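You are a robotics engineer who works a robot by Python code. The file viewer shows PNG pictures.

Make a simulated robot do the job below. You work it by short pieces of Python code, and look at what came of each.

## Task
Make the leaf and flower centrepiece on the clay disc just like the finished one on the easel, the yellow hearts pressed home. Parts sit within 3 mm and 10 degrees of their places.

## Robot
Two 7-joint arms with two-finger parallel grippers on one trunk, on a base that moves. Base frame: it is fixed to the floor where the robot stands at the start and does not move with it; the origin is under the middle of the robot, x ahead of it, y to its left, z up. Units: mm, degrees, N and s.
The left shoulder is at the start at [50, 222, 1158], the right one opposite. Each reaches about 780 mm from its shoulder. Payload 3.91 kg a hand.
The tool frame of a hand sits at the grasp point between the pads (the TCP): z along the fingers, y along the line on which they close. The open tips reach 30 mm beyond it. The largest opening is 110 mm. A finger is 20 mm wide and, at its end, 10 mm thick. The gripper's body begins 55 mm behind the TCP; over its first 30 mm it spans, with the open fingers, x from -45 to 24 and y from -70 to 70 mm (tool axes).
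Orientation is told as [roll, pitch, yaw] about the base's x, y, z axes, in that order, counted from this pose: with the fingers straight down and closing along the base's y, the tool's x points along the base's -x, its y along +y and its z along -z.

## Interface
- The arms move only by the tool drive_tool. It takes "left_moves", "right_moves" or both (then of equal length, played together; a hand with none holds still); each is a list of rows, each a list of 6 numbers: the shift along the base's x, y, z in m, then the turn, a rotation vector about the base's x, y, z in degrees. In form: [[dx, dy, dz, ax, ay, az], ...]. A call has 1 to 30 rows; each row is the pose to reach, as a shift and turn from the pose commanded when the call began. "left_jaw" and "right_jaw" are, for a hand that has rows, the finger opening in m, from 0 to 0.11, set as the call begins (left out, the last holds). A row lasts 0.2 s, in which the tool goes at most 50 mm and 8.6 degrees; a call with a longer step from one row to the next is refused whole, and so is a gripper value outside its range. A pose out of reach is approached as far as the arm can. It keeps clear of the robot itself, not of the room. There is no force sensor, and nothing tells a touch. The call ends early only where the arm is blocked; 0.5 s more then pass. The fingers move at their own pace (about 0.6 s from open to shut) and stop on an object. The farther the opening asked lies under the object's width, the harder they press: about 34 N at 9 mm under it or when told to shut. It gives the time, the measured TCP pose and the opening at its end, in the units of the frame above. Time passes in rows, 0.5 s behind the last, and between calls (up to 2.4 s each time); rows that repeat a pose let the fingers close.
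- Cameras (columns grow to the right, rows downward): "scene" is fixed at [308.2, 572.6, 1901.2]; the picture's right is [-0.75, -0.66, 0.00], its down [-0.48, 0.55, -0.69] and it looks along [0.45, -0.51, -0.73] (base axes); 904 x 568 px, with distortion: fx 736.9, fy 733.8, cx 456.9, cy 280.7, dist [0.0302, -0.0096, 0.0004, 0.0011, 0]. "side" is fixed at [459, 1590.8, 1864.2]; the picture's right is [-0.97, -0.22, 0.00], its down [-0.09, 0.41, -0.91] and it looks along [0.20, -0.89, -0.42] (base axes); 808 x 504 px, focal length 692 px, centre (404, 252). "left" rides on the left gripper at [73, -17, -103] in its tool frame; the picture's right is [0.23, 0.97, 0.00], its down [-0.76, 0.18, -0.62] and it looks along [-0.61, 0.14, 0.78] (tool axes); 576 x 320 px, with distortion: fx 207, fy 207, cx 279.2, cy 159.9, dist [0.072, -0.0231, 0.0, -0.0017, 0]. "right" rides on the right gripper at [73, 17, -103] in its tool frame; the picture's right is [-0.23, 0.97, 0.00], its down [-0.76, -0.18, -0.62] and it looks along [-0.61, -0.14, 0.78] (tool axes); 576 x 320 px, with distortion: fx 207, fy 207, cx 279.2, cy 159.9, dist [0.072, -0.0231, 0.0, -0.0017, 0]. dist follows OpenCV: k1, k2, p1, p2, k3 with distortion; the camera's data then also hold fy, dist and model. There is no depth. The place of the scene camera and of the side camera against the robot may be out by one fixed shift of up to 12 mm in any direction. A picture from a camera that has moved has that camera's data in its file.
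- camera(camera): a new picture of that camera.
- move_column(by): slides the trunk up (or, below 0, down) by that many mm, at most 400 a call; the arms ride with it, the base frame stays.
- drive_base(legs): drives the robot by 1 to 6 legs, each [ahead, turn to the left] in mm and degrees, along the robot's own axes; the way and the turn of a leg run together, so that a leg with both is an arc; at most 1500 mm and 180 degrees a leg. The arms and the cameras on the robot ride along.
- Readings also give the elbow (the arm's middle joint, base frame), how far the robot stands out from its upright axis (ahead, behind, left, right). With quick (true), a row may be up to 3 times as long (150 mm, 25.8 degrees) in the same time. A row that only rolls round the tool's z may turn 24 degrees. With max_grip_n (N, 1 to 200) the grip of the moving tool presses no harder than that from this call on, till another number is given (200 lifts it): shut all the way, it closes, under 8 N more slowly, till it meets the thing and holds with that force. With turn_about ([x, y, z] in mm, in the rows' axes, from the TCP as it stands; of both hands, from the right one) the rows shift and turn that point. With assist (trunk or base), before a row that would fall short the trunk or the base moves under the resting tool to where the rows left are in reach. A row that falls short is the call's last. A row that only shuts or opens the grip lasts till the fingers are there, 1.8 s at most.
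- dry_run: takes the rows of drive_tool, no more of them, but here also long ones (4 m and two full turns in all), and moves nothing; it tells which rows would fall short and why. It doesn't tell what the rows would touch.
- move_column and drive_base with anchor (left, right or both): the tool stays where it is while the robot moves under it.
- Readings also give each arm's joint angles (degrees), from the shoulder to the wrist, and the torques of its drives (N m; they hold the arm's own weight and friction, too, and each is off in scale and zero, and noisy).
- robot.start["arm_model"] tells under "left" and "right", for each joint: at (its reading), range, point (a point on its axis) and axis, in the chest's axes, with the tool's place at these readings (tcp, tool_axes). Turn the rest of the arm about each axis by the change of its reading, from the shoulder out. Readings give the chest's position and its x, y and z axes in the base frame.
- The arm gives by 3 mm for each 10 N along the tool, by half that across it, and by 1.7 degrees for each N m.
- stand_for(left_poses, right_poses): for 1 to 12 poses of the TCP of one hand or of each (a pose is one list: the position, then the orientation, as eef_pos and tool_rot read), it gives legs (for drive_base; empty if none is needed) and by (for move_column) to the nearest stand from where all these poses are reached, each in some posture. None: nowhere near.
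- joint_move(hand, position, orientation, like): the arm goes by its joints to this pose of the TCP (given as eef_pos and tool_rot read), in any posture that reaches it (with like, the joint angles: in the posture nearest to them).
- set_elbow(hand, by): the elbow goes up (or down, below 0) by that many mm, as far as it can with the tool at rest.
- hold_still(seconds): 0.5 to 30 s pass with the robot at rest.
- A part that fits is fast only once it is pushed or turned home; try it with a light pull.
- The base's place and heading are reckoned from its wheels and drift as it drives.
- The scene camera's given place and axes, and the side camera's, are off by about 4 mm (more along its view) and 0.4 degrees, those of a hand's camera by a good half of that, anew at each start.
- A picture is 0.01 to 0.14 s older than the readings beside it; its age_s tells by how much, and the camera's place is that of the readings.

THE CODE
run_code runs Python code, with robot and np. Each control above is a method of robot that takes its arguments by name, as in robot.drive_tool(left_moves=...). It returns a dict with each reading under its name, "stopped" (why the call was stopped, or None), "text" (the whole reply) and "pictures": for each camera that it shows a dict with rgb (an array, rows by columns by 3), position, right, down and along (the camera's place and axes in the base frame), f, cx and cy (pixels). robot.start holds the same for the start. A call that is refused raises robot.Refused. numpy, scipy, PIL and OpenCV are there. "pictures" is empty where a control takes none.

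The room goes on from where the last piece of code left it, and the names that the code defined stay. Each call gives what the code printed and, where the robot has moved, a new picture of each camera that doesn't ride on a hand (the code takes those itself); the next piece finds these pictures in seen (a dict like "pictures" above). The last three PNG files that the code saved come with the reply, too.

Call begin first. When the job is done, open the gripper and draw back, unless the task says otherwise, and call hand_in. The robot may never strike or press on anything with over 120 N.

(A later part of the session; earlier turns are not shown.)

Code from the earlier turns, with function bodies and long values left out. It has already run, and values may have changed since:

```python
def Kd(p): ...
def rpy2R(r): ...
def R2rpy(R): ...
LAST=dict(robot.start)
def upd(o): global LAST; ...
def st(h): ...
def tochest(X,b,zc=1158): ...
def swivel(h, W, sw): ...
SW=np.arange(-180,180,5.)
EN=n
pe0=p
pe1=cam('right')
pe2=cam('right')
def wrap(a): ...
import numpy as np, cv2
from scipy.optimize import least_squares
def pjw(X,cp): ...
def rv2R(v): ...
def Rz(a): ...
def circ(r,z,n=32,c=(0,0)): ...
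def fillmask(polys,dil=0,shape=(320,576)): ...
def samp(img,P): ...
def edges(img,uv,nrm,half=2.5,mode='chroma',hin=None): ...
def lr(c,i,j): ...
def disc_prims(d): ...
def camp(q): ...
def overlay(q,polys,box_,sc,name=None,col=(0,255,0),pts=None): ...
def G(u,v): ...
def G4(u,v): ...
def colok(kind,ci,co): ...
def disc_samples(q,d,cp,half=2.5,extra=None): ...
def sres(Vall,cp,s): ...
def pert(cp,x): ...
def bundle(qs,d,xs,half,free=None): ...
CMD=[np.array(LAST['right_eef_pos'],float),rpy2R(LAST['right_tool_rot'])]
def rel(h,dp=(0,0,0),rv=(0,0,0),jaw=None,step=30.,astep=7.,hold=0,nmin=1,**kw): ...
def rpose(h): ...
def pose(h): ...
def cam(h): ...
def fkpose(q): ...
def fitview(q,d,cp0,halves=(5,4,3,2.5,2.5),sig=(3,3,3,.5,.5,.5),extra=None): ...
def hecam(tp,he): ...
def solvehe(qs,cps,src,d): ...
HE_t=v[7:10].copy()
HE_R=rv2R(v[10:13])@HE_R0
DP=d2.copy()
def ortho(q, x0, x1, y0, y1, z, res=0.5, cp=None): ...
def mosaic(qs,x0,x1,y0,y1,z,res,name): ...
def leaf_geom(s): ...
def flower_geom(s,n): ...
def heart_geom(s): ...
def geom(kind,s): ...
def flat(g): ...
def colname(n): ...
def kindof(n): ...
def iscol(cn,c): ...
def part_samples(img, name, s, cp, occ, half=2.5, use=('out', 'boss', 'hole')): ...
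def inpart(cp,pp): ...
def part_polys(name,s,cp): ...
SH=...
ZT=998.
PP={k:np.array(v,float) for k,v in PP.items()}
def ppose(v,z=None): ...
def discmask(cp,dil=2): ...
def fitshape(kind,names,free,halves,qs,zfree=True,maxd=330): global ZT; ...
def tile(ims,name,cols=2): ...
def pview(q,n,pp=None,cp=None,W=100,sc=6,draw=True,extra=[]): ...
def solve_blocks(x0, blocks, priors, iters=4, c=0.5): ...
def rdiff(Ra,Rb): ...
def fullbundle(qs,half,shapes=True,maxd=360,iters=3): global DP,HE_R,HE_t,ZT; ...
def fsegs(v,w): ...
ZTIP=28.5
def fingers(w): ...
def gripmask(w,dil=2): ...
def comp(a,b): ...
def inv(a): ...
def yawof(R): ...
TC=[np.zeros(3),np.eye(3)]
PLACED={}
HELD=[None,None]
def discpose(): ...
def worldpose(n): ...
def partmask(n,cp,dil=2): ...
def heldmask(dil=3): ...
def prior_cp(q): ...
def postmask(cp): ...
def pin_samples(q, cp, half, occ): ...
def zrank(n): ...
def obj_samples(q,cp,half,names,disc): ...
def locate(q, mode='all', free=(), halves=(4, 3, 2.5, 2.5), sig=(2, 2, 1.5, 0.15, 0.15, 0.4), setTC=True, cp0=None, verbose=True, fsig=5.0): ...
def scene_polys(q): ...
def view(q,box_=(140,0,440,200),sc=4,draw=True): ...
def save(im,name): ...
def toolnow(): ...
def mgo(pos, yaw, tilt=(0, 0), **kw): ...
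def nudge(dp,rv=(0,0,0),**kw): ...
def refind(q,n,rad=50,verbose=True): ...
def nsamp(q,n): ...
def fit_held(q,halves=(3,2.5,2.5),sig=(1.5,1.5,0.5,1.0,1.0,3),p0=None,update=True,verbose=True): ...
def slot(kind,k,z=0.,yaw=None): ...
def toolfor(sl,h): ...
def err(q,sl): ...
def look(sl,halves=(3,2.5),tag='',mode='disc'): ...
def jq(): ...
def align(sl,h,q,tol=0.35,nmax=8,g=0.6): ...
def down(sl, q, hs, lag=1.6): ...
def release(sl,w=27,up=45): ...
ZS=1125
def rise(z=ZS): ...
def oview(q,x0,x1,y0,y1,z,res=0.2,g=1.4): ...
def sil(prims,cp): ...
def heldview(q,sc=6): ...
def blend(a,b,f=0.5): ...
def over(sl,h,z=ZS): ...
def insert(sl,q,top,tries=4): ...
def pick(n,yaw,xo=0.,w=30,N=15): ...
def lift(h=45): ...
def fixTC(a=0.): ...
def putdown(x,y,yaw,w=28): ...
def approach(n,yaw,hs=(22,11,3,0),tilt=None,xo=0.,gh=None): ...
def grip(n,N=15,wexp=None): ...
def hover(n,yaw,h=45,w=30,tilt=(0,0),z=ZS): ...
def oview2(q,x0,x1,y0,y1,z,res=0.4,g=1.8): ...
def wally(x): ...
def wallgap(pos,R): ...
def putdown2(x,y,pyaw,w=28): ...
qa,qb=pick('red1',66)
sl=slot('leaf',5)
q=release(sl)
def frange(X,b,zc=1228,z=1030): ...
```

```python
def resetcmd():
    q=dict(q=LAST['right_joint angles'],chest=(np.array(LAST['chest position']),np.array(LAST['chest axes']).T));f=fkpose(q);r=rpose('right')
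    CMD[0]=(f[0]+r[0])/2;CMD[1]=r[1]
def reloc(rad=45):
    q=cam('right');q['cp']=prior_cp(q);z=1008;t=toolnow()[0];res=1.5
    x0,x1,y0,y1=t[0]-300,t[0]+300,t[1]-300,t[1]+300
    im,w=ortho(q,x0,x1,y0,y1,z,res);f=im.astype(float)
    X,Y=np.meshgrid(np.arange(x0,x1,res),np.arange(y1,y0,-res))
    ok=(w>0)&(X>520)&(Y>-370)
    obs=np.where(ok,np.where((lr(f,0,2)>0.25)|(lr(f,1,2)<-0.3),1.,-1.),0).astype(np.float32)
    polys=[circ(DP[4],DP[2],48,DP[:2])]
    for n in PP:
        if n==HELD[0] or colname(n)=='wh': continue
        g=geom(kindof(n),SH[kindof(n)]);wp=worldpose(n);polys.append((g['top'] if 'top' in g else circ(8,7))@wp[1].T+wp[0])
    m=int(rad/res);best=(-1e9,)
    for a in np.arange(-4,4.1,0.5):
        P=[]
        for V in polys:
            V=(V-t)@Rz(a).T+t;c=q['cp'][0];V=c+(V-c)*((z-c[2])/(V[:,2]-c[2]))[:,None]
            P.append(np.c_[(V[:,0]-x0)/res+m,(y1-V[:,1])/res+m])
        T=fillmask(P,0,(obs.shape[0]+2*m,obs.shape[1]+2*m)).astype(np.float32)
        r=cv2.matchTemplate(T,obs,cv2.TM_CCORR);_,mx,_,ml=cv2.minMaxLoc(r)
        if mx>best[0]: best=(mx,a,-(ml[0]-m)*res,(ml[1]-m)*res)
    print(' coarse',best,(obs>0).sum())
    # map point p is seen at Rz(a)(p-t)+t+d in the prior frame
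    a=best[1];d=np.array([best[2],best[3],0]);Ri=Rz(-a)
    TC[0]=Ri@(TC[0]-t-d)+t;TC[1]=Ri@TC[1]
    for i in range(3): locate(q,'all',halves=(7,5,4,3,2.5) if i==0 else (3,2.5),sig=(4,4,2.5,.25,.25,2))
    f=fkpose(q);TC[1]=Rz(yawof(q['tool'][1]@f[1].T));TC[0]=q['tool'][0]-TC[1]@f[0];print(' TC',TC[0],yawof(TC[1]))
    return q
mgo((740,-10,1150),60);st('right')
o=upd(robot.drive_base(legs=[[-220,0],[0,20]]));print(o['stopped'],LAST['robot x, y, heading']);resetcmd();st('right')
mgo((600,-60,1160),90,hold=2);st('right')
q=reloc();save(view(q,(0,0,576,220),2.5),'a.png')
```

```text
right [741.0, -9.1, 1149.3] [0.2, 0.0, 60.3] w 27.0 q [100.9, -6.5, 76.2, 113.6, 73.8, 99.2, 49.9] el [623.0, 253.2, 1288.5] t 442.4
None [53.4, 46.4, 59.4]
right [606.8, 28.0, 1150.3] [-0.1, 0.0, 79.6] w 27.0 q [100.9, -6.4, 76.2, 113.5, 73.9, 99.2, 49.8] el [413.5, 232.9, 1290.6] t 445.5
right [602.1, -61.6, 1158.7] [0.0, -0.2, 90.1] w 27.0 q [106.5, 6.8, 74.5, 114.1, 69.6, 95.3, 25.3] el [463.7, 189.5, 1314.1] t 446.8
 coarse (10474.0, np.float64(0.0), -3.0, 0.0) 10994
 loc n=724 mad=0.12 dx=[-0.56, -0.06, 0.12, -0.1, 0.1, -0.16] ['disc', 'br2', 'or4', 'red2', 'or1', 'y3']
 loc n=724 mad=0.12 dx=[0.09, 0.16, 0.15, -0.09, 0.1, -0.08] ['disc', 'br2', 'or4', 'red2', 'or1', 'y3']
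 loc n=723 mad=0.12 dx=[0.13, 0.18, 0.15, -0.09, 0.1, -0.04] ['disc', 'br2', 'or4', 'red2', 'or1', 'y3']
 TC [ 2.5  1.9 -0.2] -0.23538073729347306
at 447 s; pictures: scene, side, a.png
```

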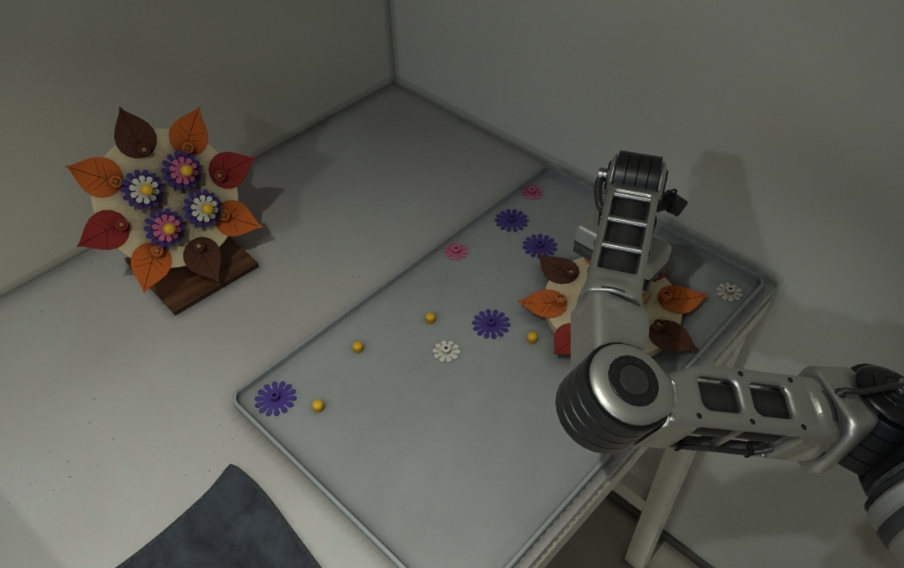

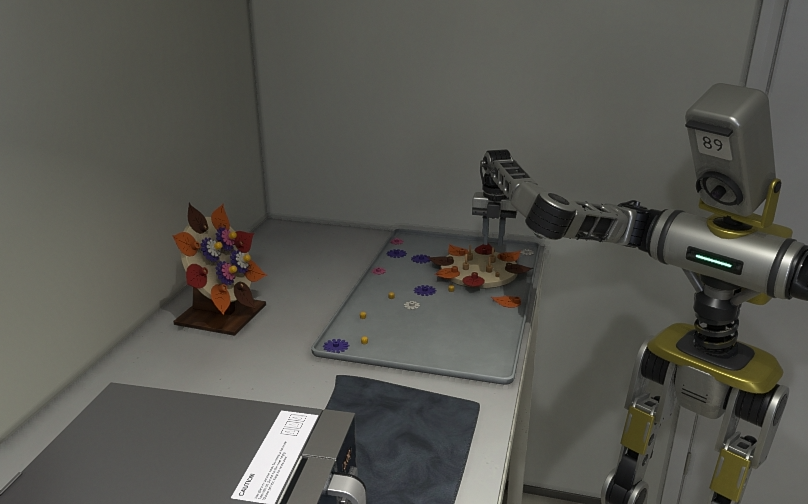

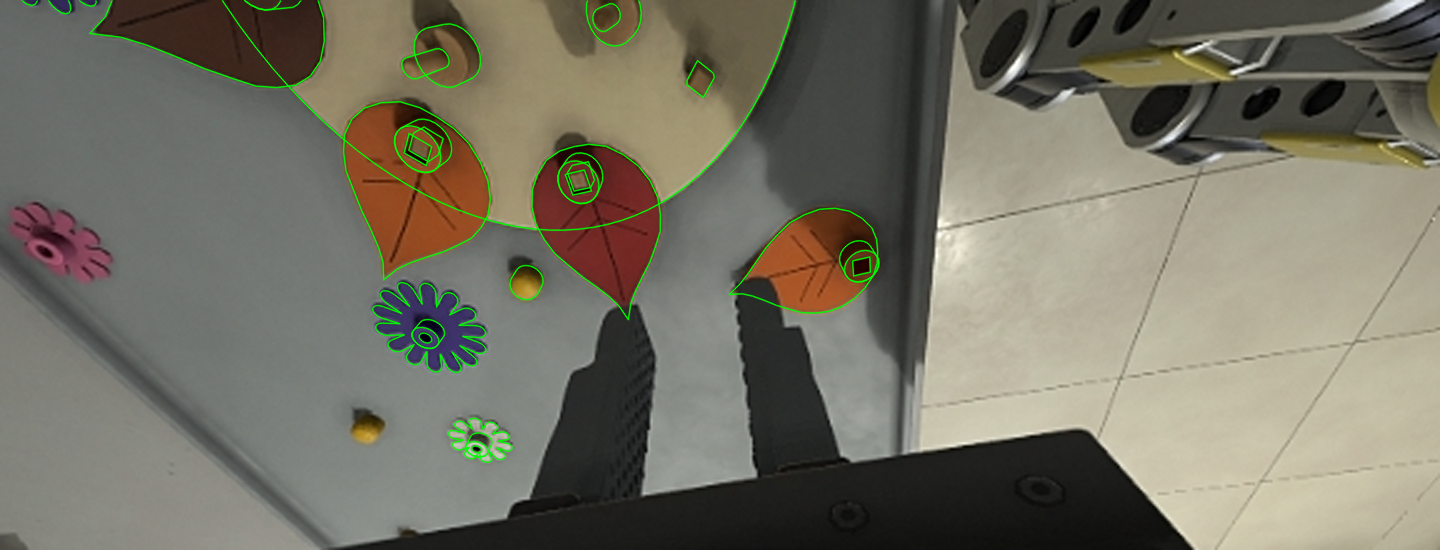

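```python
TA=yawof(TC[1])
qa,qb=pick('or1',20);im1=heldview(qb);fixTC(TA)
sl=slot('leaf',2);q=over(sl,25);q=insert(sl,q,10.8);q=release(sl)
save(view(q,sc=3),'a.png')
```

```text
right [527.1, -3.5, 1071.5] [0.0, 0.0, 20.5] w 29.5 q [89.8, -11.0, 81.2, 136.2, 83.9, 96.4, 93.4] el [393.2, 249.3, 1226.8] t 450.3
 loc n=764 mad=0.19 dx=[0.41, -0.45, -0.46, -0.05, 0.04, -0.08, 0.83, -0.36, -0.29] ['disc', 'or3', 'br1', 'red2', 'or1']
  or1 [529.8  -5.3  -0. ] (132, 33)
 h 22 part in tool [-0.3, 0.42, 54.83] tips over tray 26.3 n 697 (124, 35) mad 0.18 dx [-0.8, 0.2, 0.7, -0.0, 0.2, -0.1, -0.6, 0.1, 0.1]
 h 11 part in tool [-0.95, -0.32, 43.3] tips over tray 14.8 n 631 (115, 35) mad 0.15 dx [0.6, 0.2, 0.3, -0.0, 0.3, 0.1, -0.2, -0.1, 0.2]
 h 3 part in tool [0.23, 1.5, 35.98] tips over tray 7.5 n 587 (108, 39) mad 0.15 dx [0.7, -0.2, 0.3, -0.1, 0.3, 0.1, -0.1, 0.1, -0.2]
 h 0 part in tool [1.09, 0.47, 32.4] tips over tray 3.9 n 573 (106, 39) mad 0.16 dx [0.6, 0.0, 0.3, -0.1, 0.3, 0.0, -0.0, -0.1, 0.0]
 width 16.3
 in tool [0.9, -0.08, 32.44] yaw -19.2 (75, 22) [0.4, 0.2, 0.5, -0.1, 0.3, -0.0, 0.2, -0.4, 0.5]
 held or1 [1.82, -0.09, 31.54] tilt [-0.9, -2.0] yaw -17.9 n 78 22 mad 0.27 sd [0.35, 0.29, 0.52, 0.84, 0.82, 0.79]
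right [587.1, -102.1, 1125.8] [0.3, 0.1, 153.2] w 16.3 q [117.2, 10.7, 82.5, 118.3, 65.1, 79.1, -42.2] el [468.2, 158.2, 1358.3] t 463.7
   err [-1.61, 1.74, 77.16] [-0.2, 0.1, 0.1] n 592 mad 0.13 tq [6.9, -2.7, -5.14, -1.78]
   err [-0.02, -0.48, 24.09] [-0.3, 0.0, -0.0] n 783 mad 0.18 tq [7.09, -3.37, -5.4, -0.74]
  al14.5 err [-0.29, -0.03, 15.7] [-0.3, 0.0, 0.0] n 807 mad 0.20 tq [7.09, -3.01, -4.8, -0.78]
  al14.5 err [-0.12, 0.17, 14.21] [-0.3, 0.0, 0.0] n 819 mad 0.20 tq [6.52, -2.3, -5.0, -0.56]
  al12.2 err [-0.19, 0.07, 12.1] [-0.3, -0.0, 0.0] n 832 mad 0.19 tq [6.58, -3.02, -4.82, -0.55]
  dn10.0 err [-0.04, 0.31, 10.59] [-0.3, 0.0, 0.0] n 830 mad 0.19 tq [6.27, -2.39, -4.78, -0.34]
  dn8.0 err [0.35, -0.17, 8.39] [-0.2, 0.0, 0.0] n 847 mad 0.20 tq [6.22, -3.35, -4.71, -0.2]
 held or1 [1.4, 0.22, 31.85] tilt [-0.2, -0.2] yaw -19.4 n 89 26 mad 0.14 sd [0.28, 0.23, 0.43, 0.77, 0.66, 0.62]
  dn5.4 err [0.59, 0.22, 5.74] [-0.3, 0.0, 0.0] n 850 mad 0.20 tq [6.46, -2.85, -4.64, -0.59]
  dn2.8 err [0.61, 0.24, 3.19] [-0.3, 0.0, 0.0] n 860 mad 0.21 tq [6.56, -2.5, -4.71, -0.24]
  dn0.2 err [1.01, -0.11, 1.17] [-0.2, 0.1, 0.1] n 853 mad 0.21 tq [6.87, -2.35, -5.2, -0.06]
 loc n=783 mad=0.15 dx=[-0.28, 0.7, -0.05, -0.1, -0.03, 0.06, 0.0, -0.04, -2.02] ['disc', 'or3', 'or4', 'br1', 'red2', 'or1']
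 placed or1 offset [-0.03, -0.03, 0.0] yaw -2.0 (95, 0)
at 474 s; pictures: scene, side, a.png
```

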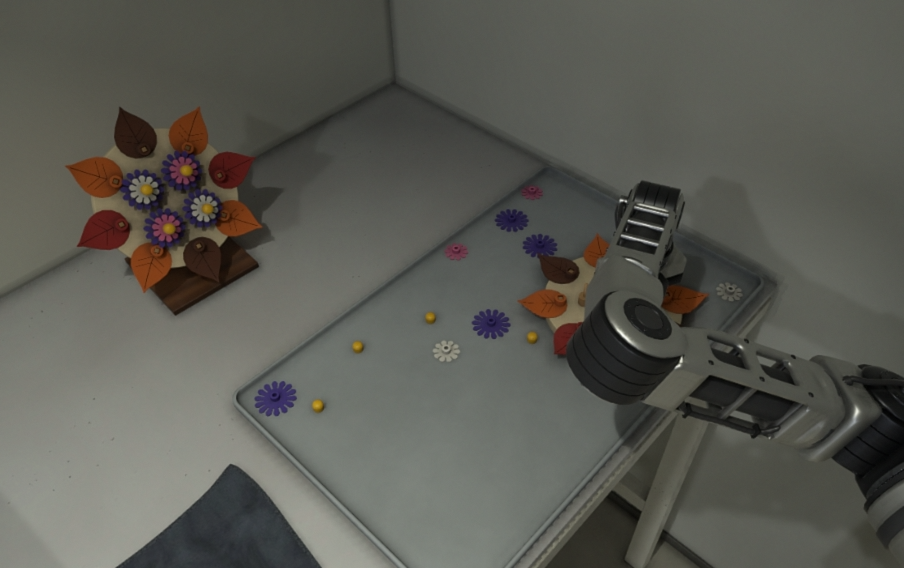

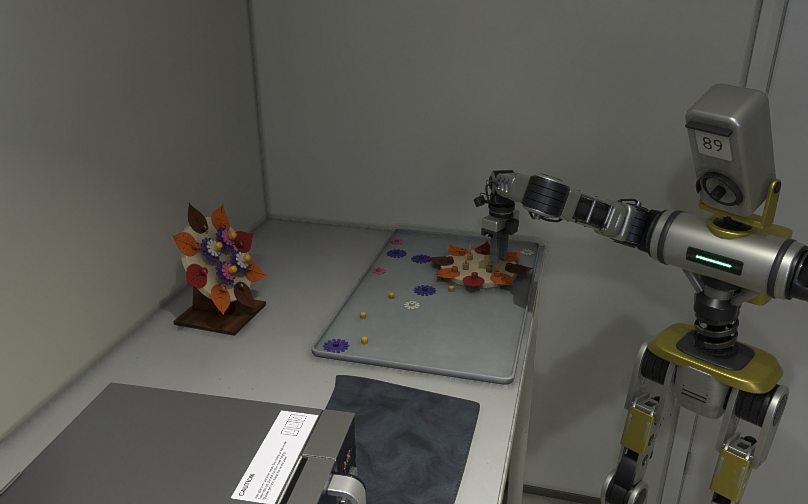

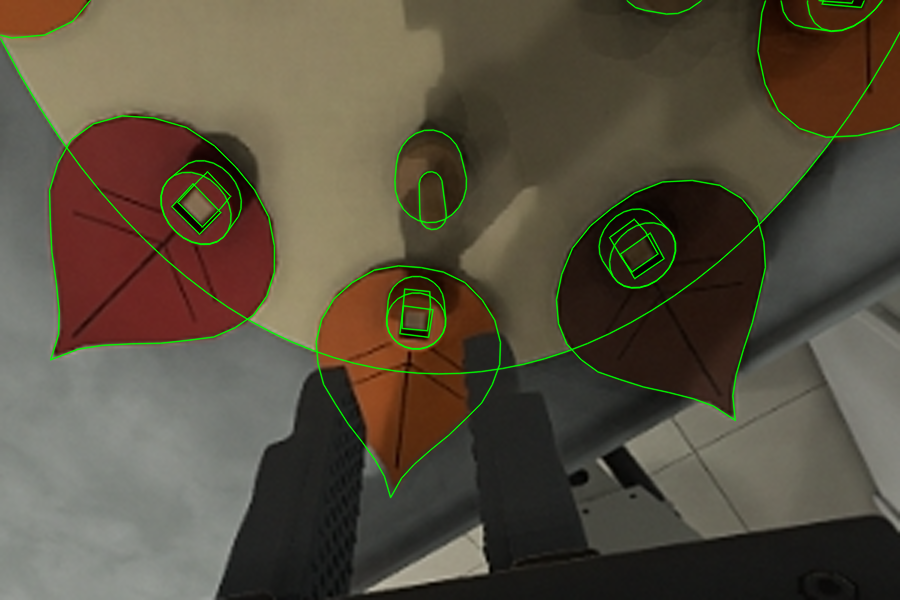

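```python
V2=[]
for pos,yaw in [((640,-150,1130),170),((650,-165,1150),235),((650,-165,1125),120),((650,-165,1160),70),((655,-165,1130),20),((650,-170,1150),-25)]:
    mgo(pos,yaw,hold=2);q=cam('right');locate(q,'disc',verbose=False);V2.append(q)
st('right')
def pose6(p,v): return (p[0]+v[:3],rv2R(v[3:6])@p[1])
def refine_placed(qs,names,iters=2,sig=(1,1,1,0.5,0.5,3)):
    for it in range(iters):
        x=np.zeros(6*len(qs)+6*len(names));B=[];Pr=[];VD=np.vstack([V for k,V in disc_prims(DP)]);Dp=discpose();P0_={n:PLACED[n] for n in names}
        for i,q in enumerate(qs):
            ii=np.arange(6*i,6*i+6);cp=q['cp'];Pr.append((ii,lambda v:v/np.array([2,2,2,.2,.2,.5])))
            for n,s in obj_samples(q,cp,2.5,list(PLACED),True).items():
                if n=='disc': B.append((ii,lambda v,cp=cp,s=s:sres(VD,pert(cp,v),s)));continue
                V=flat(geom(kindof(n),SH[kindof(n)]))
                if n in names:
                    j=6*len(qs)+6*names.index(n)
                    B.append((np.r_[ii,j:j+6],lambda v,cp=cp,s=s,V=V,n=n:sres(V,inpart(pert(cp,v[:6]),comp(Dp,pose6(P0_[n],v[6:]))),s)))
                else: B.append((ii,lambda v,cp=cp,s=s,V=V,n=n:sres(V,inpart(pert(cp,v),comp(Dp,PLACED[n])),s)))
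        for j in range(len(names)): Pr.append((np.arange(6)+6*len(qs)+6*j,lambda v:v/np.array(sig)))
        x,r,H=solve_blocks(x,B,Pr,3)
        for i,q in enumerate(qs): q['cp']=pert(q['cp'],x[6*i:6*i+6])
        for j,n in enumerate(names): PLACED[n]=pose6(P0_[n],x[6*len(qs)+6*j:][:6])
    print('mad %.3f'%np.median(abs(r)),len(r))
def report(names):
    for n in names:
        p=PLACED[n];k=int(round(np.degrees(np.arctan2(p[0][1],p[0][0]))/45))%8;s=slot(kindof(n),k)
        print(n,'k',k,'d(rad,tan,z)',(Rz(-45*k)@(p[0]-s[0])).round(2).tolist(),'tilt %.1f'%np.degrees(np.arccos(min(1,p[1][2,2]))),'yaw %.1f'%wrap(yawof(p[1])-(45*k if kindof(n)=='leaf' else 0)))
refine_placed(V2,list(PLACED));report(PLACED)
tile([view(q,(120,0,460,200),2.5) for q in V2],'a.png')
```

```text
right [649.5, -169.7, 1151.0] [0.1, 0.0, -24.6] w 27.2 q [105.2, 30.7, 72.6, 97.0, 75.8, 97.7, 133.2] el [538.7, 92.9, 1299.3] t 488.0
mad 0.108 5582
br2 k 7 d(rad,tan,z) [-0.09, 0.03, -0.2] tilt 0.3 yaw 2.0
or2 k 6 d(rad,tan,z) [-0.3, 0.42, 0.58] tilt 1.7 yaw 0.1
or3 k 4 d(rad,tan,z) [-0.06, -0.34, 0.28] tilt 0.1 yaw 1.6
or4 k 0 d(rad,tan,z) [0.2, 0.13, -0.2] tilt 0.3 yaw 0.1
br1 k 3 d(rad,tan,z) [0.14, 0.37, -0.12] tilt 0.6 yaw -0.9
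red2 k 1 d(rad,tan,z) [0.15, 0.39, 0.04] tilt 0.1 yaw 0.1
red1 k 5 d(rad,tan,z) [-0.32, -0.47, -0.05] tilt 0.4 yaw -0.2
or1 k 2 d(rad,tan,z) [-0.4, -0.15, 1.03] tilt 2.4 yaw -0.8
at 488 s; pictures: scene, side, a.png
```

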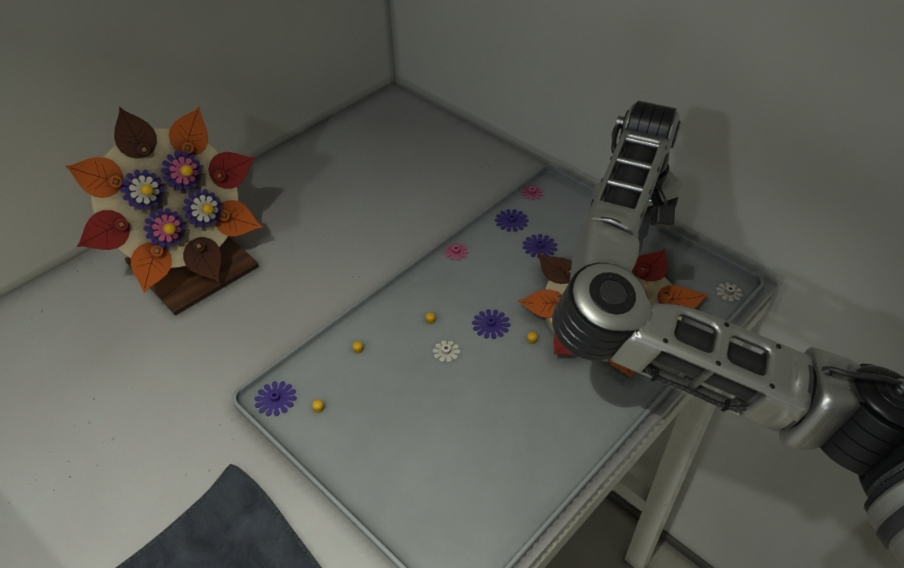

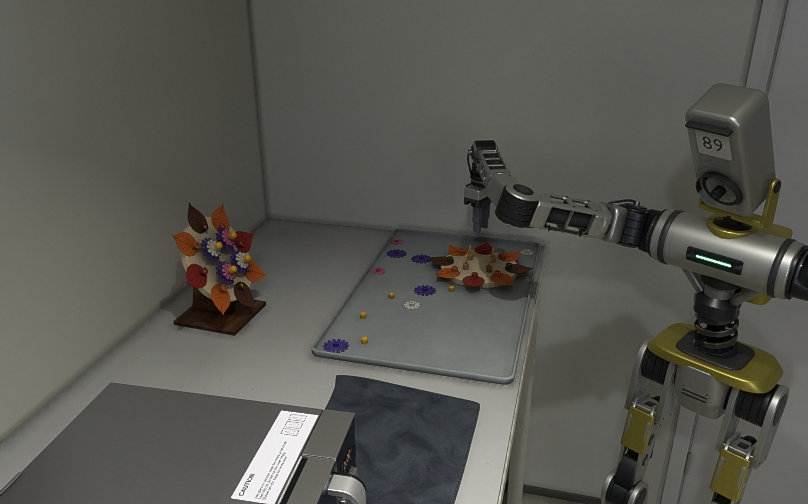

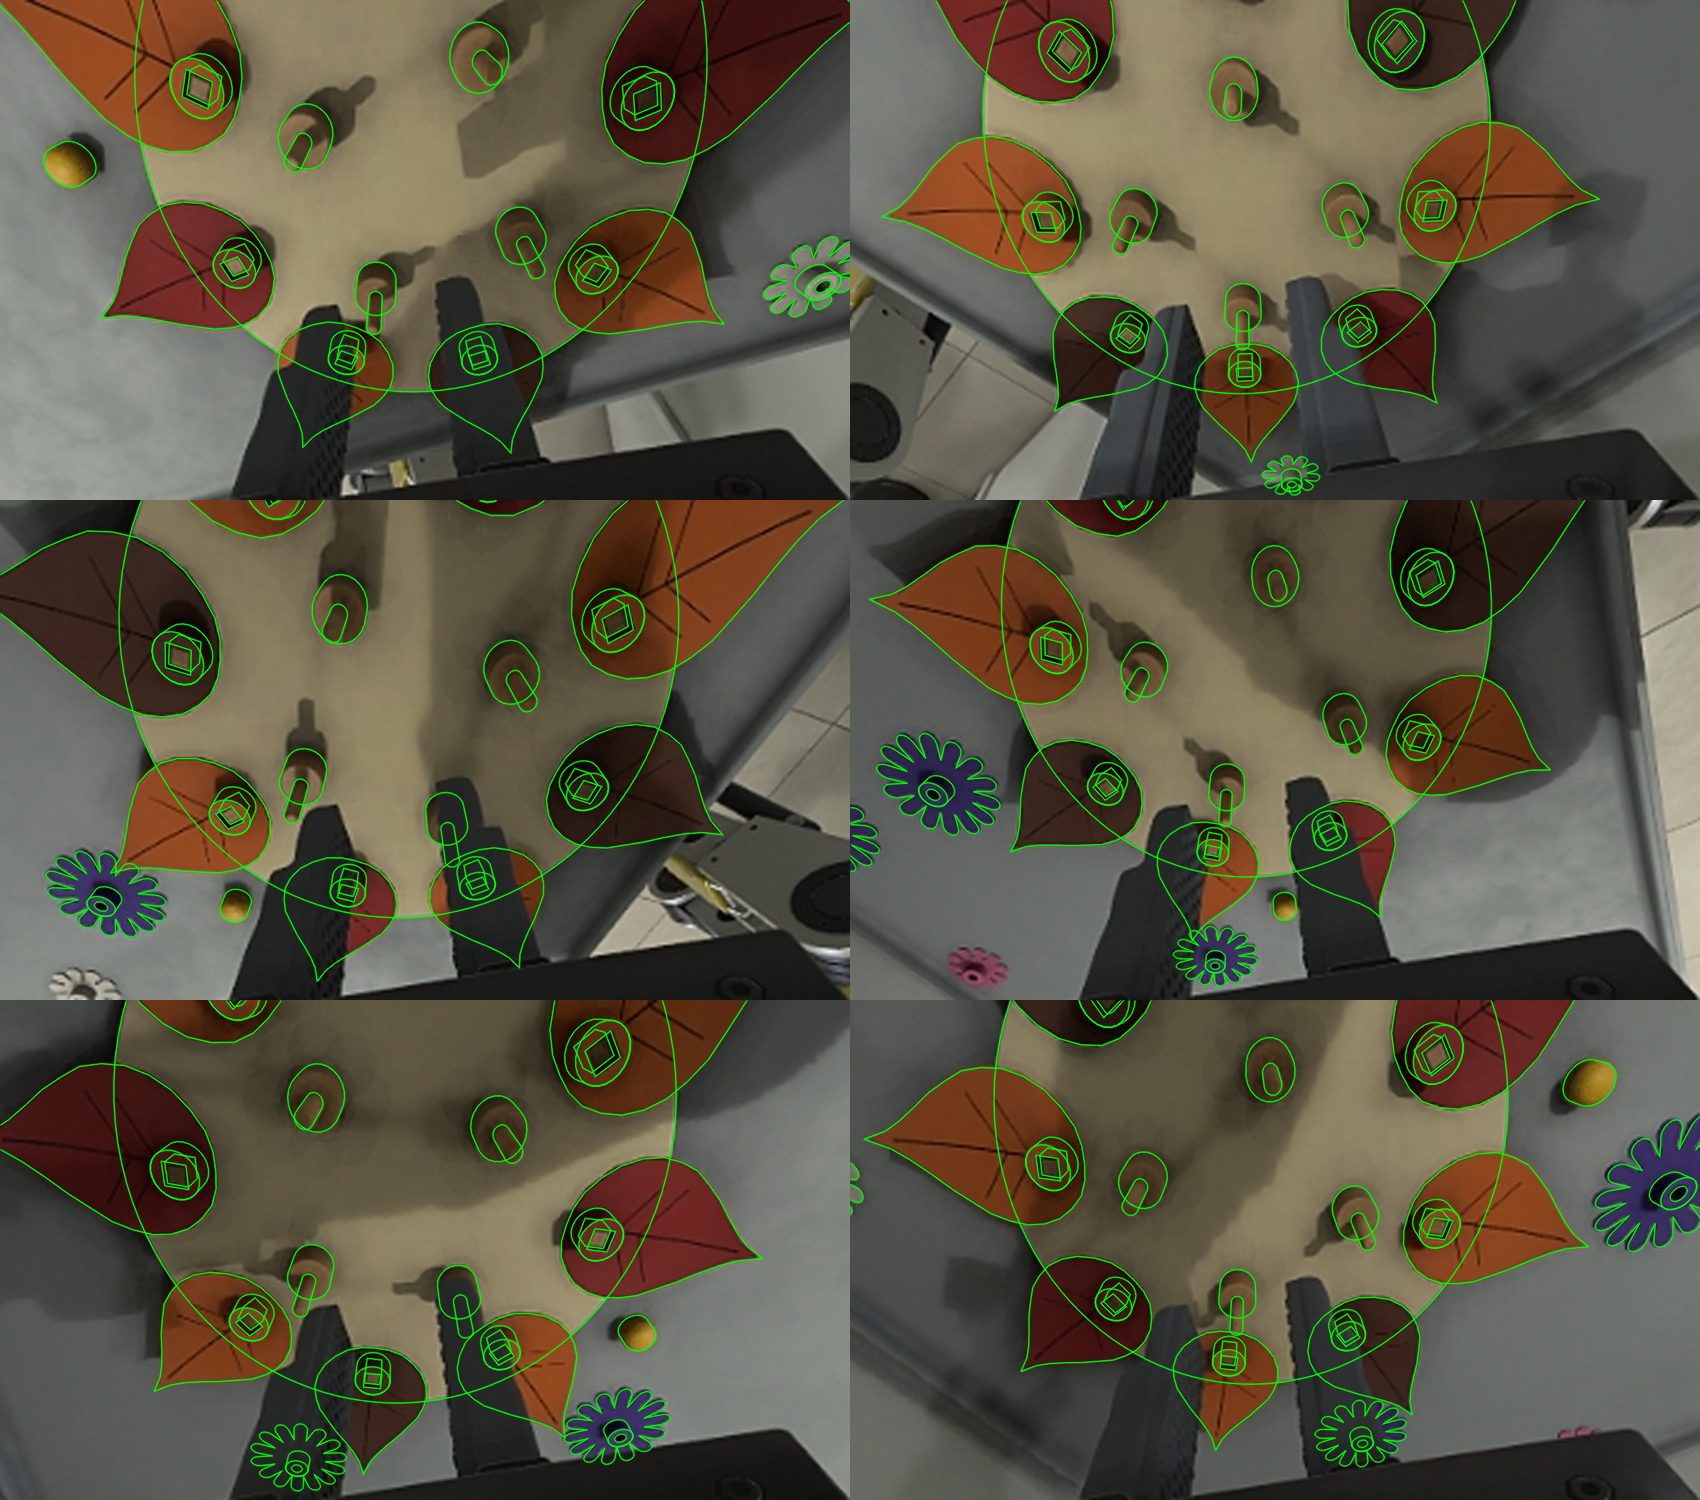

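```python
EQ=[pe0,pe1,pe2]
for q in EQ:
    q['f32']=q['rgb'].astype(float);q['cp']=hecam(fkpose(q),(HE_t,HE_R))
def E1(u,v): return (160+u/4.5,v/4.5)
# leaf slots in the disc frame: k=7 far/top brown, k=3 bottom brown (frame turned by 43.4 deg like mine)
REF={'or11':slot('leaf',0),'red11':slot('leaf',1),'or12':slot('leaf',2),'br11':slot('leaf',3),'or13':slot('leaf',4),'red12':slot('leaf',5),'or14':slot('leaf',6),'br12':slot('leaf',7)}
for i,k in enumerate((0,2,4,6)):
    REF['pur%d'%(11+i)]=slot('big',k,16.3,45);REF[('wh%d' if k in(0,4) else 'pink%d')%(11+i)]=slot('small',k,26.3,45);REF['y%d'%(11+i)]=slot('heart',k,36.3,0)
# picture pe1 is upside down: boss tops picked by hand
obs={3:E1(628,152),2:E1(804,316),1:E1(802,537),0:E1(672,687),7:E1(486,721),6:E1(318,622),5:E1(258,408),4:E1(381,193)}
Xo=np.array([slot('leaf',k,13)[0] for k in obs]);uv=np.array(list(obs.values()))
Kk,dd=Kd(pe1);ok,rv_,tv=cv2.solvePnP(Xo,uv,Kk,dd,flags=cv2.SOLVEPNP_IPPE);Rcd=cv2.Rodrigues(rv_)[0];EP=comp(pe1['cp'],(tv[:,0],Rcd));print(EP[0],(EP[1][:,2]*100))
def ref_samples(q,cp,half):
    c=inpart(cp,EP);pm={n:partmask(n,inpart(c,REF[n]),1) for n in REF};base=gripmask(q['w']);o={}
    for n in REF:
        occ=base.copy()
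        for m in REF:
            if REF[m][0][2]>REF[n][0][2]+4: occ|=pm[m]
        s=part_samples(q['f32'],n,SH[kindof(n)],inpart(c,REF[n]),occ,half,('out',))
        if len(s)>12: o[n]=s
    return o
names=list(REF)
for half,sg in ((5,1e-3),(4,1e-3),(3,1),(2.5,1),(2.5,1)):
    x=np.zeros(6+18+4*len(names));B=[];Pr=[(np.arange(6),lambda v:v/10)];R_=dict(REF);E0=EP
    for i,q in enumerate(EQ):
        ii=np.arange(6+6*i,12+6*i);Pr.append((ii,lambda v:v/np.array([1.5,1.5,1.5,.3,.3,.3])))
        for n,s in ref_samples(q,q['cp'],half).items():
            j=24+4*names.index(n);V=flat(geom(kindof(n),SH[kindof(n)]))
            B.append((np.r_[0:6,ii,j:j+4],lambda v,cp=q['cp'],s=s,V=V,n=n:sres(V,inpart(pert(cp,v[6:12]),comp(pose6(E0,v[:6]),(R_[n][0]+v[12:15],Rz(v[15])@R_[n][1]))),s)))
    for j,n in enumerate(names): Pr.append((np.arange(4)+24+4*j,lambda v,n=n:v/sg/(np.array([.05,.05,.05,3]) if kindof(n)=='leaf' else np.array([.1,.1,3,5]))))
    x,r,H=solve_blocks(x,B,Pr,3,c=half/4)
    EP=pose6(E0,x[:6])
    for i,q in enumerate(EQ): q['cp']=pert(q['cp'],x[6+6*i:12+6*i])
    for j,n in enumerate(names): v=x[24+4*j:][:4];REF[n]=(R_[n][0]+v[:3],Rz(v[3])@R_[n][1])
print('mad',np.median(abs(r)),len(r))
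for n in names: print(n,REF[n][0].round(2).tolist(),'yaw %.1f'%yawof(REF[n][1]))
ims=[]
for q,bx in((pe1,(160,0,420,190)),(pe2,(220,0,480,190))):
    P=[]
    for n in REF: P+=part_polys(n,SH[kindof(n)],inpart(inpart(q['cp'],EP),REF[n]))[:1]
    ims.append(overlay(q,P,bx,3.6))
tile(ims,'b.png')
```

```text
[1140.6  532.5 1154.5] [82.1 57.  -2.1]
mad 0.2798060694613242 124
or11 [83.04, 0.0, 0.0] yaw 0.0
red11 [58.72, 58.72, 0.0] yaw 45.0
or12 [0.0, 83.04, 0.0] yaw 90.0
br11 [-58.72, 58.72, -0.0] yaw 137.7
or13 [-83.04, 0.0, 0.0] yaw 180.0
red12 [-58.72, -58.72, 0.0] yaw -135.0
or14 [-0.0, -83.04, 0.0] yaw -90.0
br12 [58.72, -58.72, 0.0] yaw -45.0
pur11 [46.1, -0.02, 23.91] yaw 40.6
wh11 [46.05, 0.0, 26.3] yaw 45.0
y11 [46.05, 0.0, 36.3] yaw 0.0
pur12 [-0.0, 46.05, 16.3] yaw 45.0
pink12 [0.0, 46.05, 26.3] yaw 45.0
y12 [0.0, 46.05, 36.3] yaw 0.0
pur13 [-46.04, -0.02, 10.62] yaw 48.4
wh13 [-46.05, 0.0, 26.3] yaw 45.0
y13 [-46.05, 0.0, 36.3] yaw 0.0
pur14 [-0.02, -46.03, 15.46] yaw 41.4
pink14 [-0.0, -46.05, 26.3] yaw 45.0
y14 [-0.01, -46.03, 36.09] yaw 1.3
at 488 s; pictures: b.png
```

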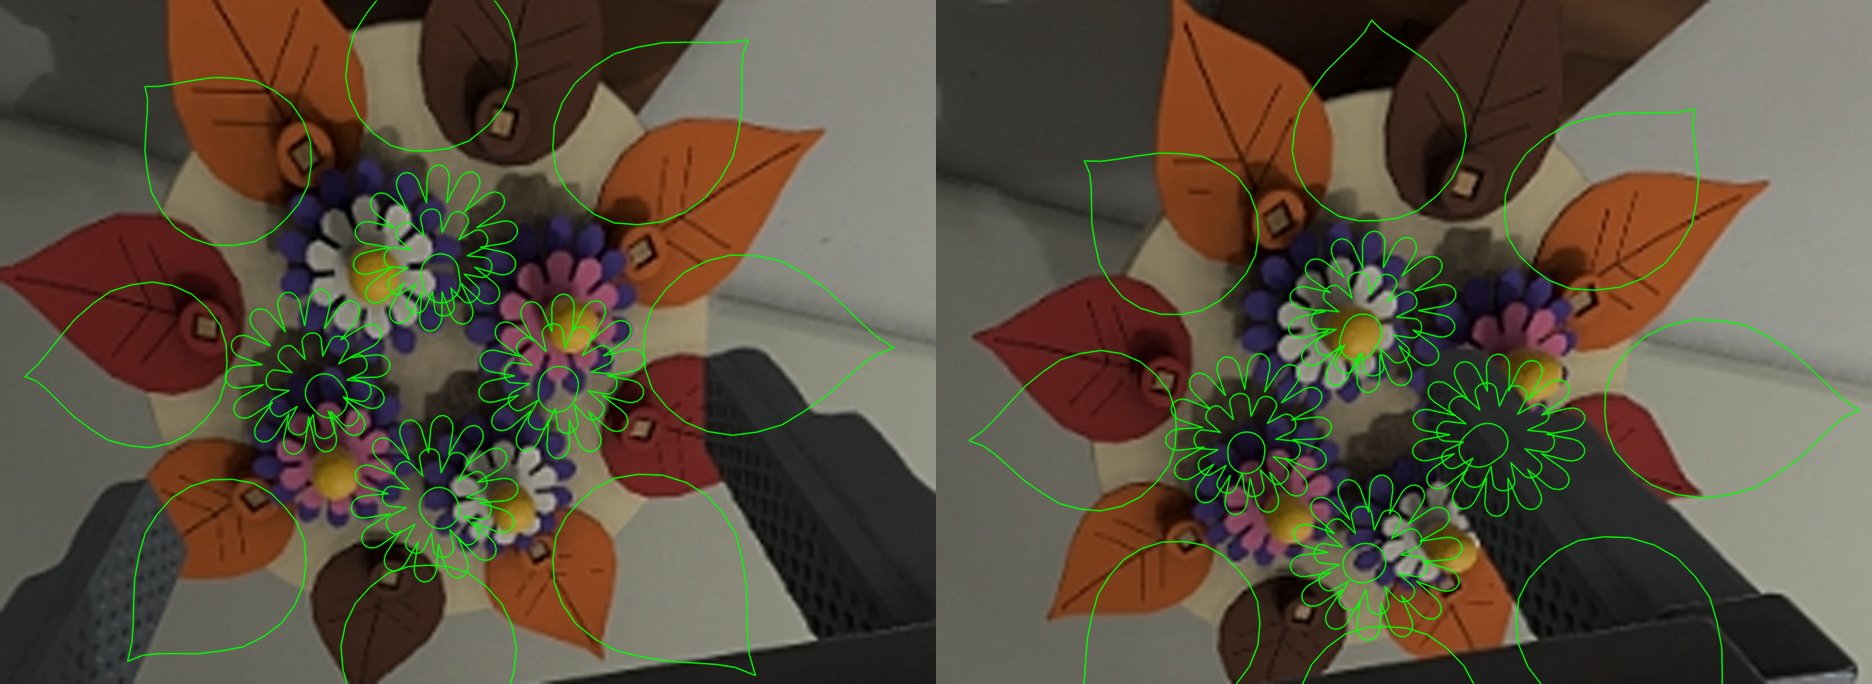

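```python
for q in EQ: q['cp']=hecam(fkpose(q),(HE_t,HE_R))
for i,k in enumerate((0,2,4,6)):
    REF['pur%d'%(11+i)]=slot('big',k,16.3,135);REF[('wh%d' if k in(0,4) else 'pink%d')%(11+i)]=slot('small',k,26.3,135);REF['y%d'%(11+i)]=slot('heart',k,36.3,0)
REF['br11']=slot('leaf',3)
up=np.array([0.49,-0.04,0.87]);nz=EN/np.linalg.norm(EN);up-=nz*(up@nz);up/=np.linalg.norm(up)
E0=(np.array([1235,225,1160.]),np.c_[up,np.cross(nz,up),nz]@Rz(45))
s=least_squares(lambda v:(pjw(Xo,inpart(pe1['cp'],pose6(E0,v)))-uv).ravel(),np.zeros(6));EP=pose6(E0,s.x);print(s.x,np.abs(s.fun).max())
for half,sg in ((5,1e-3),(4,1e-3),(3,1),(2.5,1),(2.5,1)):
    x=np.zeros(6+18+4*len(names));B=[];Pr=[(np.arange(6),lambda v:v/10)];R_=dict(REF);E0=EP
    for i,q in enumerate(EQ):
        ii=np.arange(6+6*i,12+6*i);Pr.append((ii,lambda v:v/np.array([1.5,1.5,1.5,.3,.3,.3])))
        for n,s in ref_samples(q,q['cp'],half).items():
            j=24+4*names.index(n);V=flat(geom(kindof(n),SH[kindof(n)]))
            B.append((np.r_[0:6,ii,j:j+4],lambda v,cp=q['cp'],s=s,V=V,n=n:sres(V,inpart(pert(cp,v[6:12]),comp(pose6(E0,v[:6]),(R_[n][0]+v[12:15],Rz(v[15])@R_[n][1]))),s)))
    for j,n in enumerate(names): Pr.append((np.arange(4)+24+4*j,lambda v,n=n:v/sg/(np.array([.05,.05,.05,3]) if kindof(n)=='leaf' else np.array([.1,.1,3,5]))))
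    x,r,H=solve_blocks(x,B,Pr,3,c=half/4)
    EP=pose6(E0,x[:6])
    for i,q in enumerate(EQ): q['cp']=pert(q['cp'],x[6+6*i:12+6*i])
    for j,n in enumerate(names): v=x[24+4*j:][:4];REF[n]=(R_[n][0]+v[:3],Rz(v[3])@R_[n][1])
print('mad',np.median(abs(r)),len(r))
for n in names: print(n,REF[n][0].round(2).tolist(),'yaw %.1f'%yawof(REF[n][1]))
ims=[]
for q,bx in((pe1,(160,0,420,190)),(pe2,(220,0,480,190))):
    P=[]
    for n in REF: P+=part_polys(n,SH[kindof(n)],inpart(inpart(q['cp'],EP),REF[n]))[:1]
    ims.append(overlay(q,P,bx,3.6))
tile(ims,'b.png')
```

```text
[-70.1 322.5  -9.9   0.1   1.7  19.5] 0.2604094914574375
mad 0.09719981388234493 2601
or11 [83.06, -0.0, 0.02] yaw 0.0
red11 [58.69, 58.71, -0.0] yaw 45.2
or12 [-0.05, 82.96, -0.03] yaw 90.0
br11 [-58.68, 58.68, 0.01] yaw 135.7
or13 [-83.1, -0.04, 0.03] yaw 179.8
red12 [-58.7, -58.65, -0.02] yaw -135.1
or14 [-0.04, -83.0, 0.01] yaw -90.1
br12 [58.65, -58.67, -0.02] yaw -45.2
pur11 [46.13, 0.04, 23.67] yaw 137.6
wh11 [46.06, -0.0, 29.82] yaw 127.5
y11 [46.08, 0.06, 36.32] yaw -1.0
pur12 [0.14, 45.98, 17.84] yaw 126.4
pink12 [0.17, 46.05, 27.37] yaw 138.0
y12 [0.04, 46.18, 35.6] yaw -1.3
pur13 [-46.05, -0.0, 16.3] yaw 135.0
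wh13 [-46.07, 0.03, 28.52] yaw 133.1
y13 [-45.97, 0.03, 36.5] yaw -1.1
pur14 [0.11, -46.15, 26.34] yaw 133.7
pink14 [0.05, -46.17, 32.49] yaw 133.8
y14 [-0.03, -45.95, 36.32] yaw -1.7
at 488 s; pictures: b.png
```

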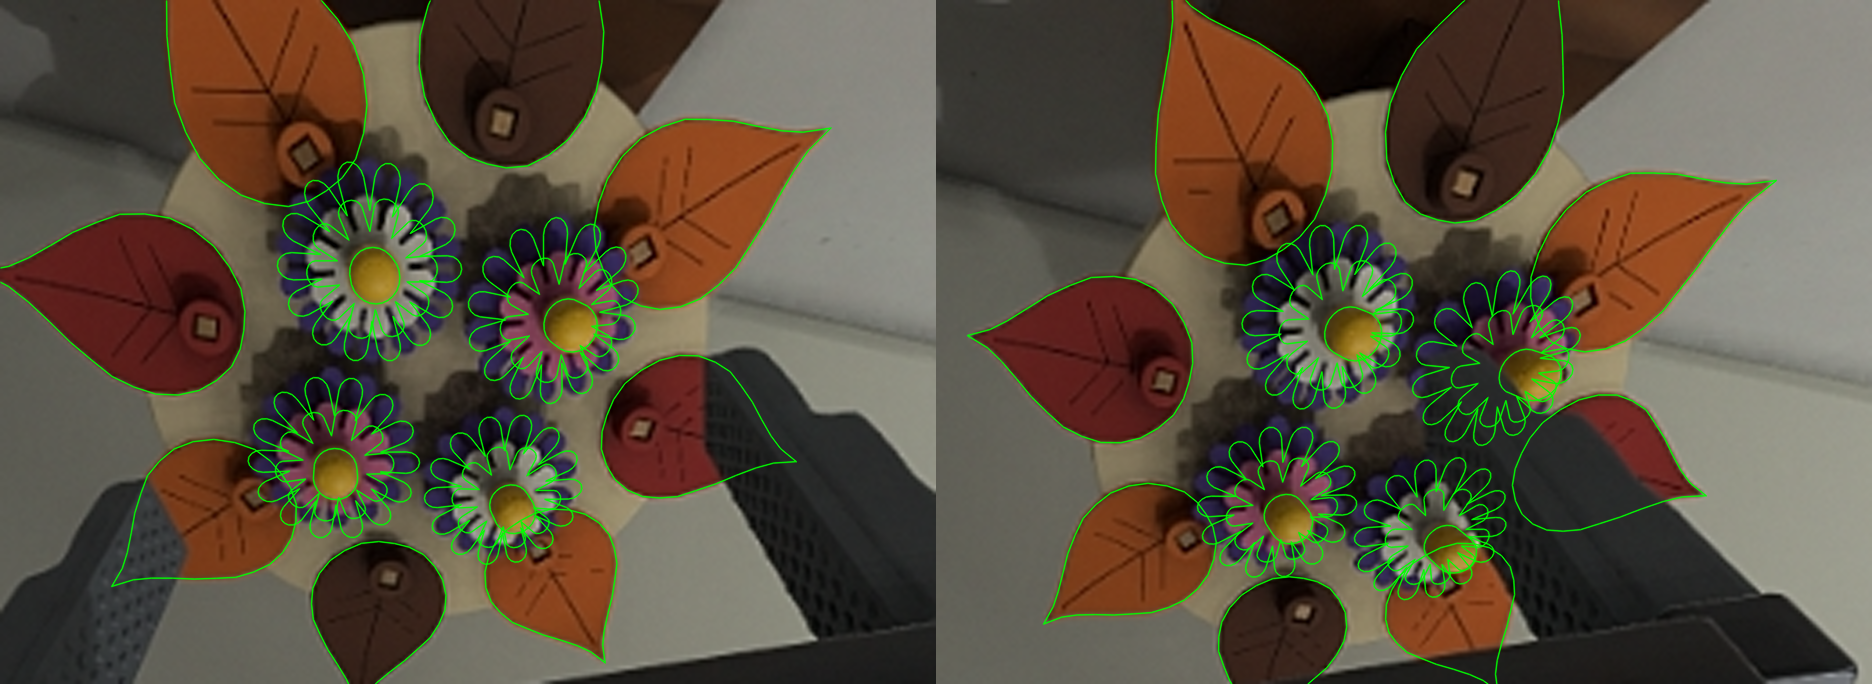

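```python
for i,k in enumerate((0,2,4,6)):
    REF['pur%d'%(11+i)]=slot('big',k,16.3,45);REF[('wh%d' if k in(0,4) else 'pink%d')%(11+i)]=slot('small',k,26.3,45)
for half,sg in ((3,1),(2.5,1),(2.5,1)):
    x=np.zeros(6+18+4*len(names));B=[];Pr=[(np.arange(6),lambda v:v/10)];R_=dict(REF);E0=EP
    for i,q in enumerate(EQ):
        ii=np.arange(6+6*i,12+6*i);Pr.append((ii,lambda v:v/np.array([1.5,1.5,1.5,.3,.3,.3])))
        for n,s in ref_samples(q,q['cp'],half).items():
            j=24+4*names.index(n);V=flat(geom(kindof(n),SH[kindof(n)]))
            B.append((np.r_[0:6,ii,j:j+4],lambda v,cp=q['cp'],s=s,V=V,n=n:sres(V,inpart(pert(cp,v[6:12]),comp(pose6(E0,v[:6]),(R_[n][0]+v[12:15],Rz(v[15])@R_[n][1]))),s)))
    for j,n in enumerate(names): Pr.append((np.arange(4)+24+4*j,lambda v,n=n:v/sg/(np.array([.05,.05,.05,3]) if kindof(n)=='leaf' else np.array([.1,.1,3,5]))))
    x,r,H=solve_blocks(x,B,Pr,3,c=half/4)
    EP=pose6(E0,x[:6])
    for i,q in enumerate(EQ): q['cp']=pert(q['cp'],x[6+6*i:12+6*i])
    for j,n in enumerate(names): v=x[24+4*j:][:4];REF[n]=(R_[n][0]+v[:3],Rz(v[3])@R_[n][1])
print('mad',np.median(abs(r)),len(r))
for n in names[8:]: print(n,REF[n][0].round(2).tolist(),'yaw %.1f'%yawof(REF[n][1]))
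P=[]
for n in REF: P+=part_polys(n,SH[kindof(n)],inpart(inpart(pe1['cp'],EP),REF[n]))[:1]
overlay(pe1,P,(200,20,370,170),6,'b.png');
```

```text
mad 0.08826916256181136 3546
pur11 [45.97, 0.07, 15.94] yaw 45.0
wh11 [45.94, 0.01, 25.58] yaw 45.3
y11 [46.16, 0.06, 36.46] yaw -1.3
pur12 [-0.13, 46.05, 16.01] yaw 45.0
pink12 [-0.08, 46.04, 25.9] yaw 44.9
y12 [0.24, 46.17, 35.67] yaw -1.5
pur13 [-46.12, 0.02, 16.41] yaw 45.0
wh13 [-46.15, -0.06, 26.58] yaw 45.0
y13 [-45.73, 0.02, 36.7] yaw -1.7
pur14 [-0.19, -45.98, 16.21] yaw 44.8
pink14 [-0.12, -45.95, 25.7] yaw 45.0
y14 [0.05, -45.87, 36.72] yaw -3.0
at 488 s; pictures: b.png
```

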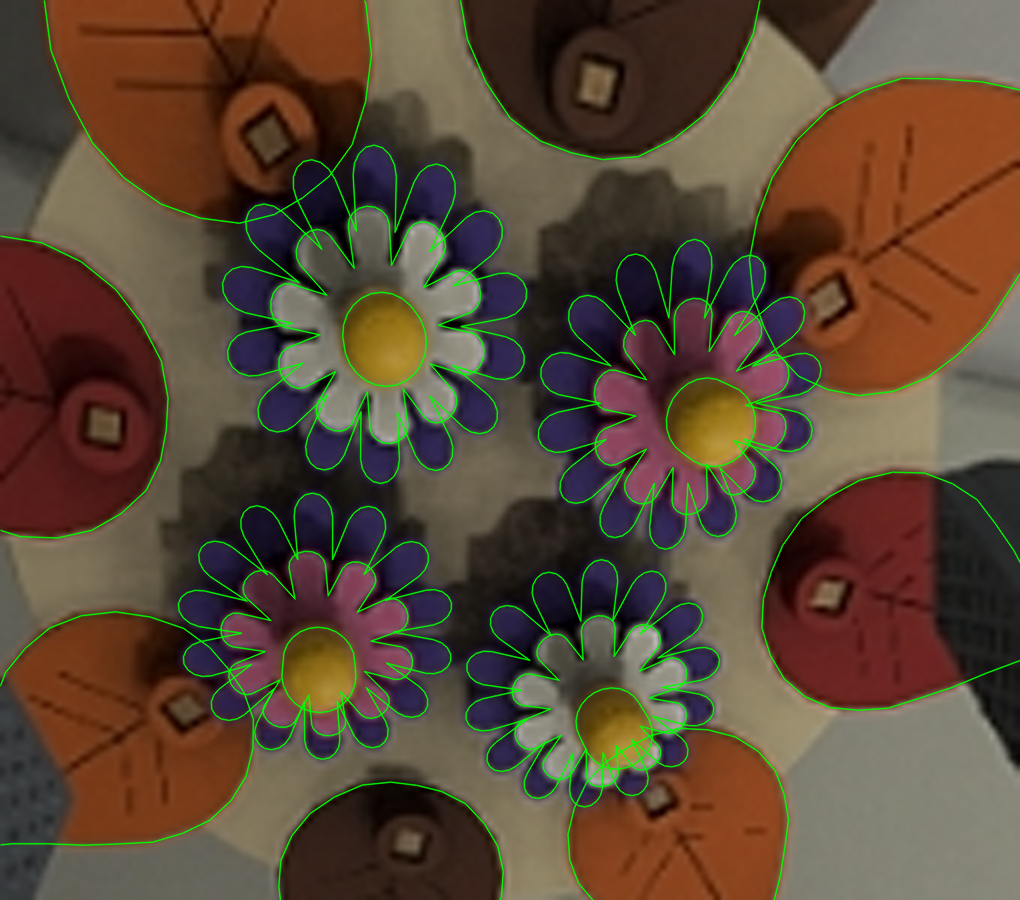

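```python
def tip_of(q): return q['tool'][0]+q['tool'][1]@np.array([0.3,0.3,ZTIP])
def press(sl,ztop,yaw,depths=(1.2,),z=ZS):
    # closed fingertips on the spot; ztop in the disc's frame
    w=comp(discpose(),sl)[0].copy();w[2]=DP[2]+ztop;rise(z)
    mgo((w[0],w[1],z),yaw,jaw=0);mgo((w[0],w[1],w[2]+ZTIP+15),yaw,hold=2,step=20);Rt=rpy2R((0,0,yaw))
    for h in(8,4):
        q=cam('right');locate(q,'disc',halves=(4,3,2.5),verbose=False)
        if q['n']<150 or q['mad']>0.35: raise RuntimeError('disc not located well')
        nudge(w+[0,0,h]-tip_of(q),rdiff(Rt,q['tool'][1]),hold=2)
    q=cam('right');locate(q,'disc',halves=(3,2.5),verbose=False);e=tip_of(q)-w;print('  before',e.round(2).tolist(),q['tq'][:4]);zc=e[2];out=[q]
    for d in depths:
        nudge((0,0,-d-zc),hold=3,nmin=3,step=2);zc=-d
        q=cam('right');locate(q,'disc',halves=(3,2.5),verbose=False);e=tip_of(q)-w;print('  cmd',-d,'tips',e.round(2).tolist(),q['tq'][:4]);out.append(q)
    nudge((0,0,12-zc),step=6);nudge((0,0,30),step=20)
    return out
press(slot('leaf',2),14,133.4,(1.5,))
press(slot('leaf',6),14,-35,(1.5,))
V2=[]
for pos,yaw in [((650,-170,1150),-25),((655,-165,1130),20),((650,-165,1160),70),((650,-165,1125),120),((640,-150,1130),170),((650,-165,1150),235)]:
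    rise();mgo(pos,yaw,hold=2,jaw=110);q=cam('right');locate(q,'disc',verbose=False);V2.append(q)
refine_placed(V2,list(PLACED),3);report(PLACED)
```

```text
before [0.8, 0.07, 3.92] [6.93, -3.91, -4.37, -0.69]
  cmd -1.5 tips [1.48, -0.27, 0.18] [6.02, -4.03, -2.98, -0.18]
  before [-0.47, -0.1, 3.28] [4.73, -3.04, -5.53, 0.59]
  cmd -1.5 tips [-0.34, 0.23, 0.15] [4.28, -2.28, -4.84, 0.35]
mad 0.108 6073
br2 k 7 d(rad,tan,z) [-0.13, 0.05, -0.08] tilt 0.3 yaw 2.0
or2 k 6 d(rad,tan,z) [-0.33, 0.47, 0.79] tilt 2.1 yaw 0.1
or3 k 4 d(rad,tan,z) [-0.04, -0.27, 0.25] tilt 0.1 yaw 1.6
or4 k 0 d(rad,tan,z) [0.21, 0.18, -0.17] tilt 0.2 yaw 0.1
br1 k 3 d(rad,tan,z) [0.13, 0.4, -0.12] tilt 0.5 yaw -0.7
red2 k 1 d(rad,tan,z) [0.15, 0.44, -0.02] tilt 0.1 yaw 0.2
red1 k 5 d(rad,tan,z) [-0.29, -0.45, -0.0] tilt 0.4 yaw -0.1
or1 k 2 d(rad,tan,z) [0.17, -0.15, -0.07] tilt 0.5 yaw -0.7
at 525 s; pictures: scene, side
```

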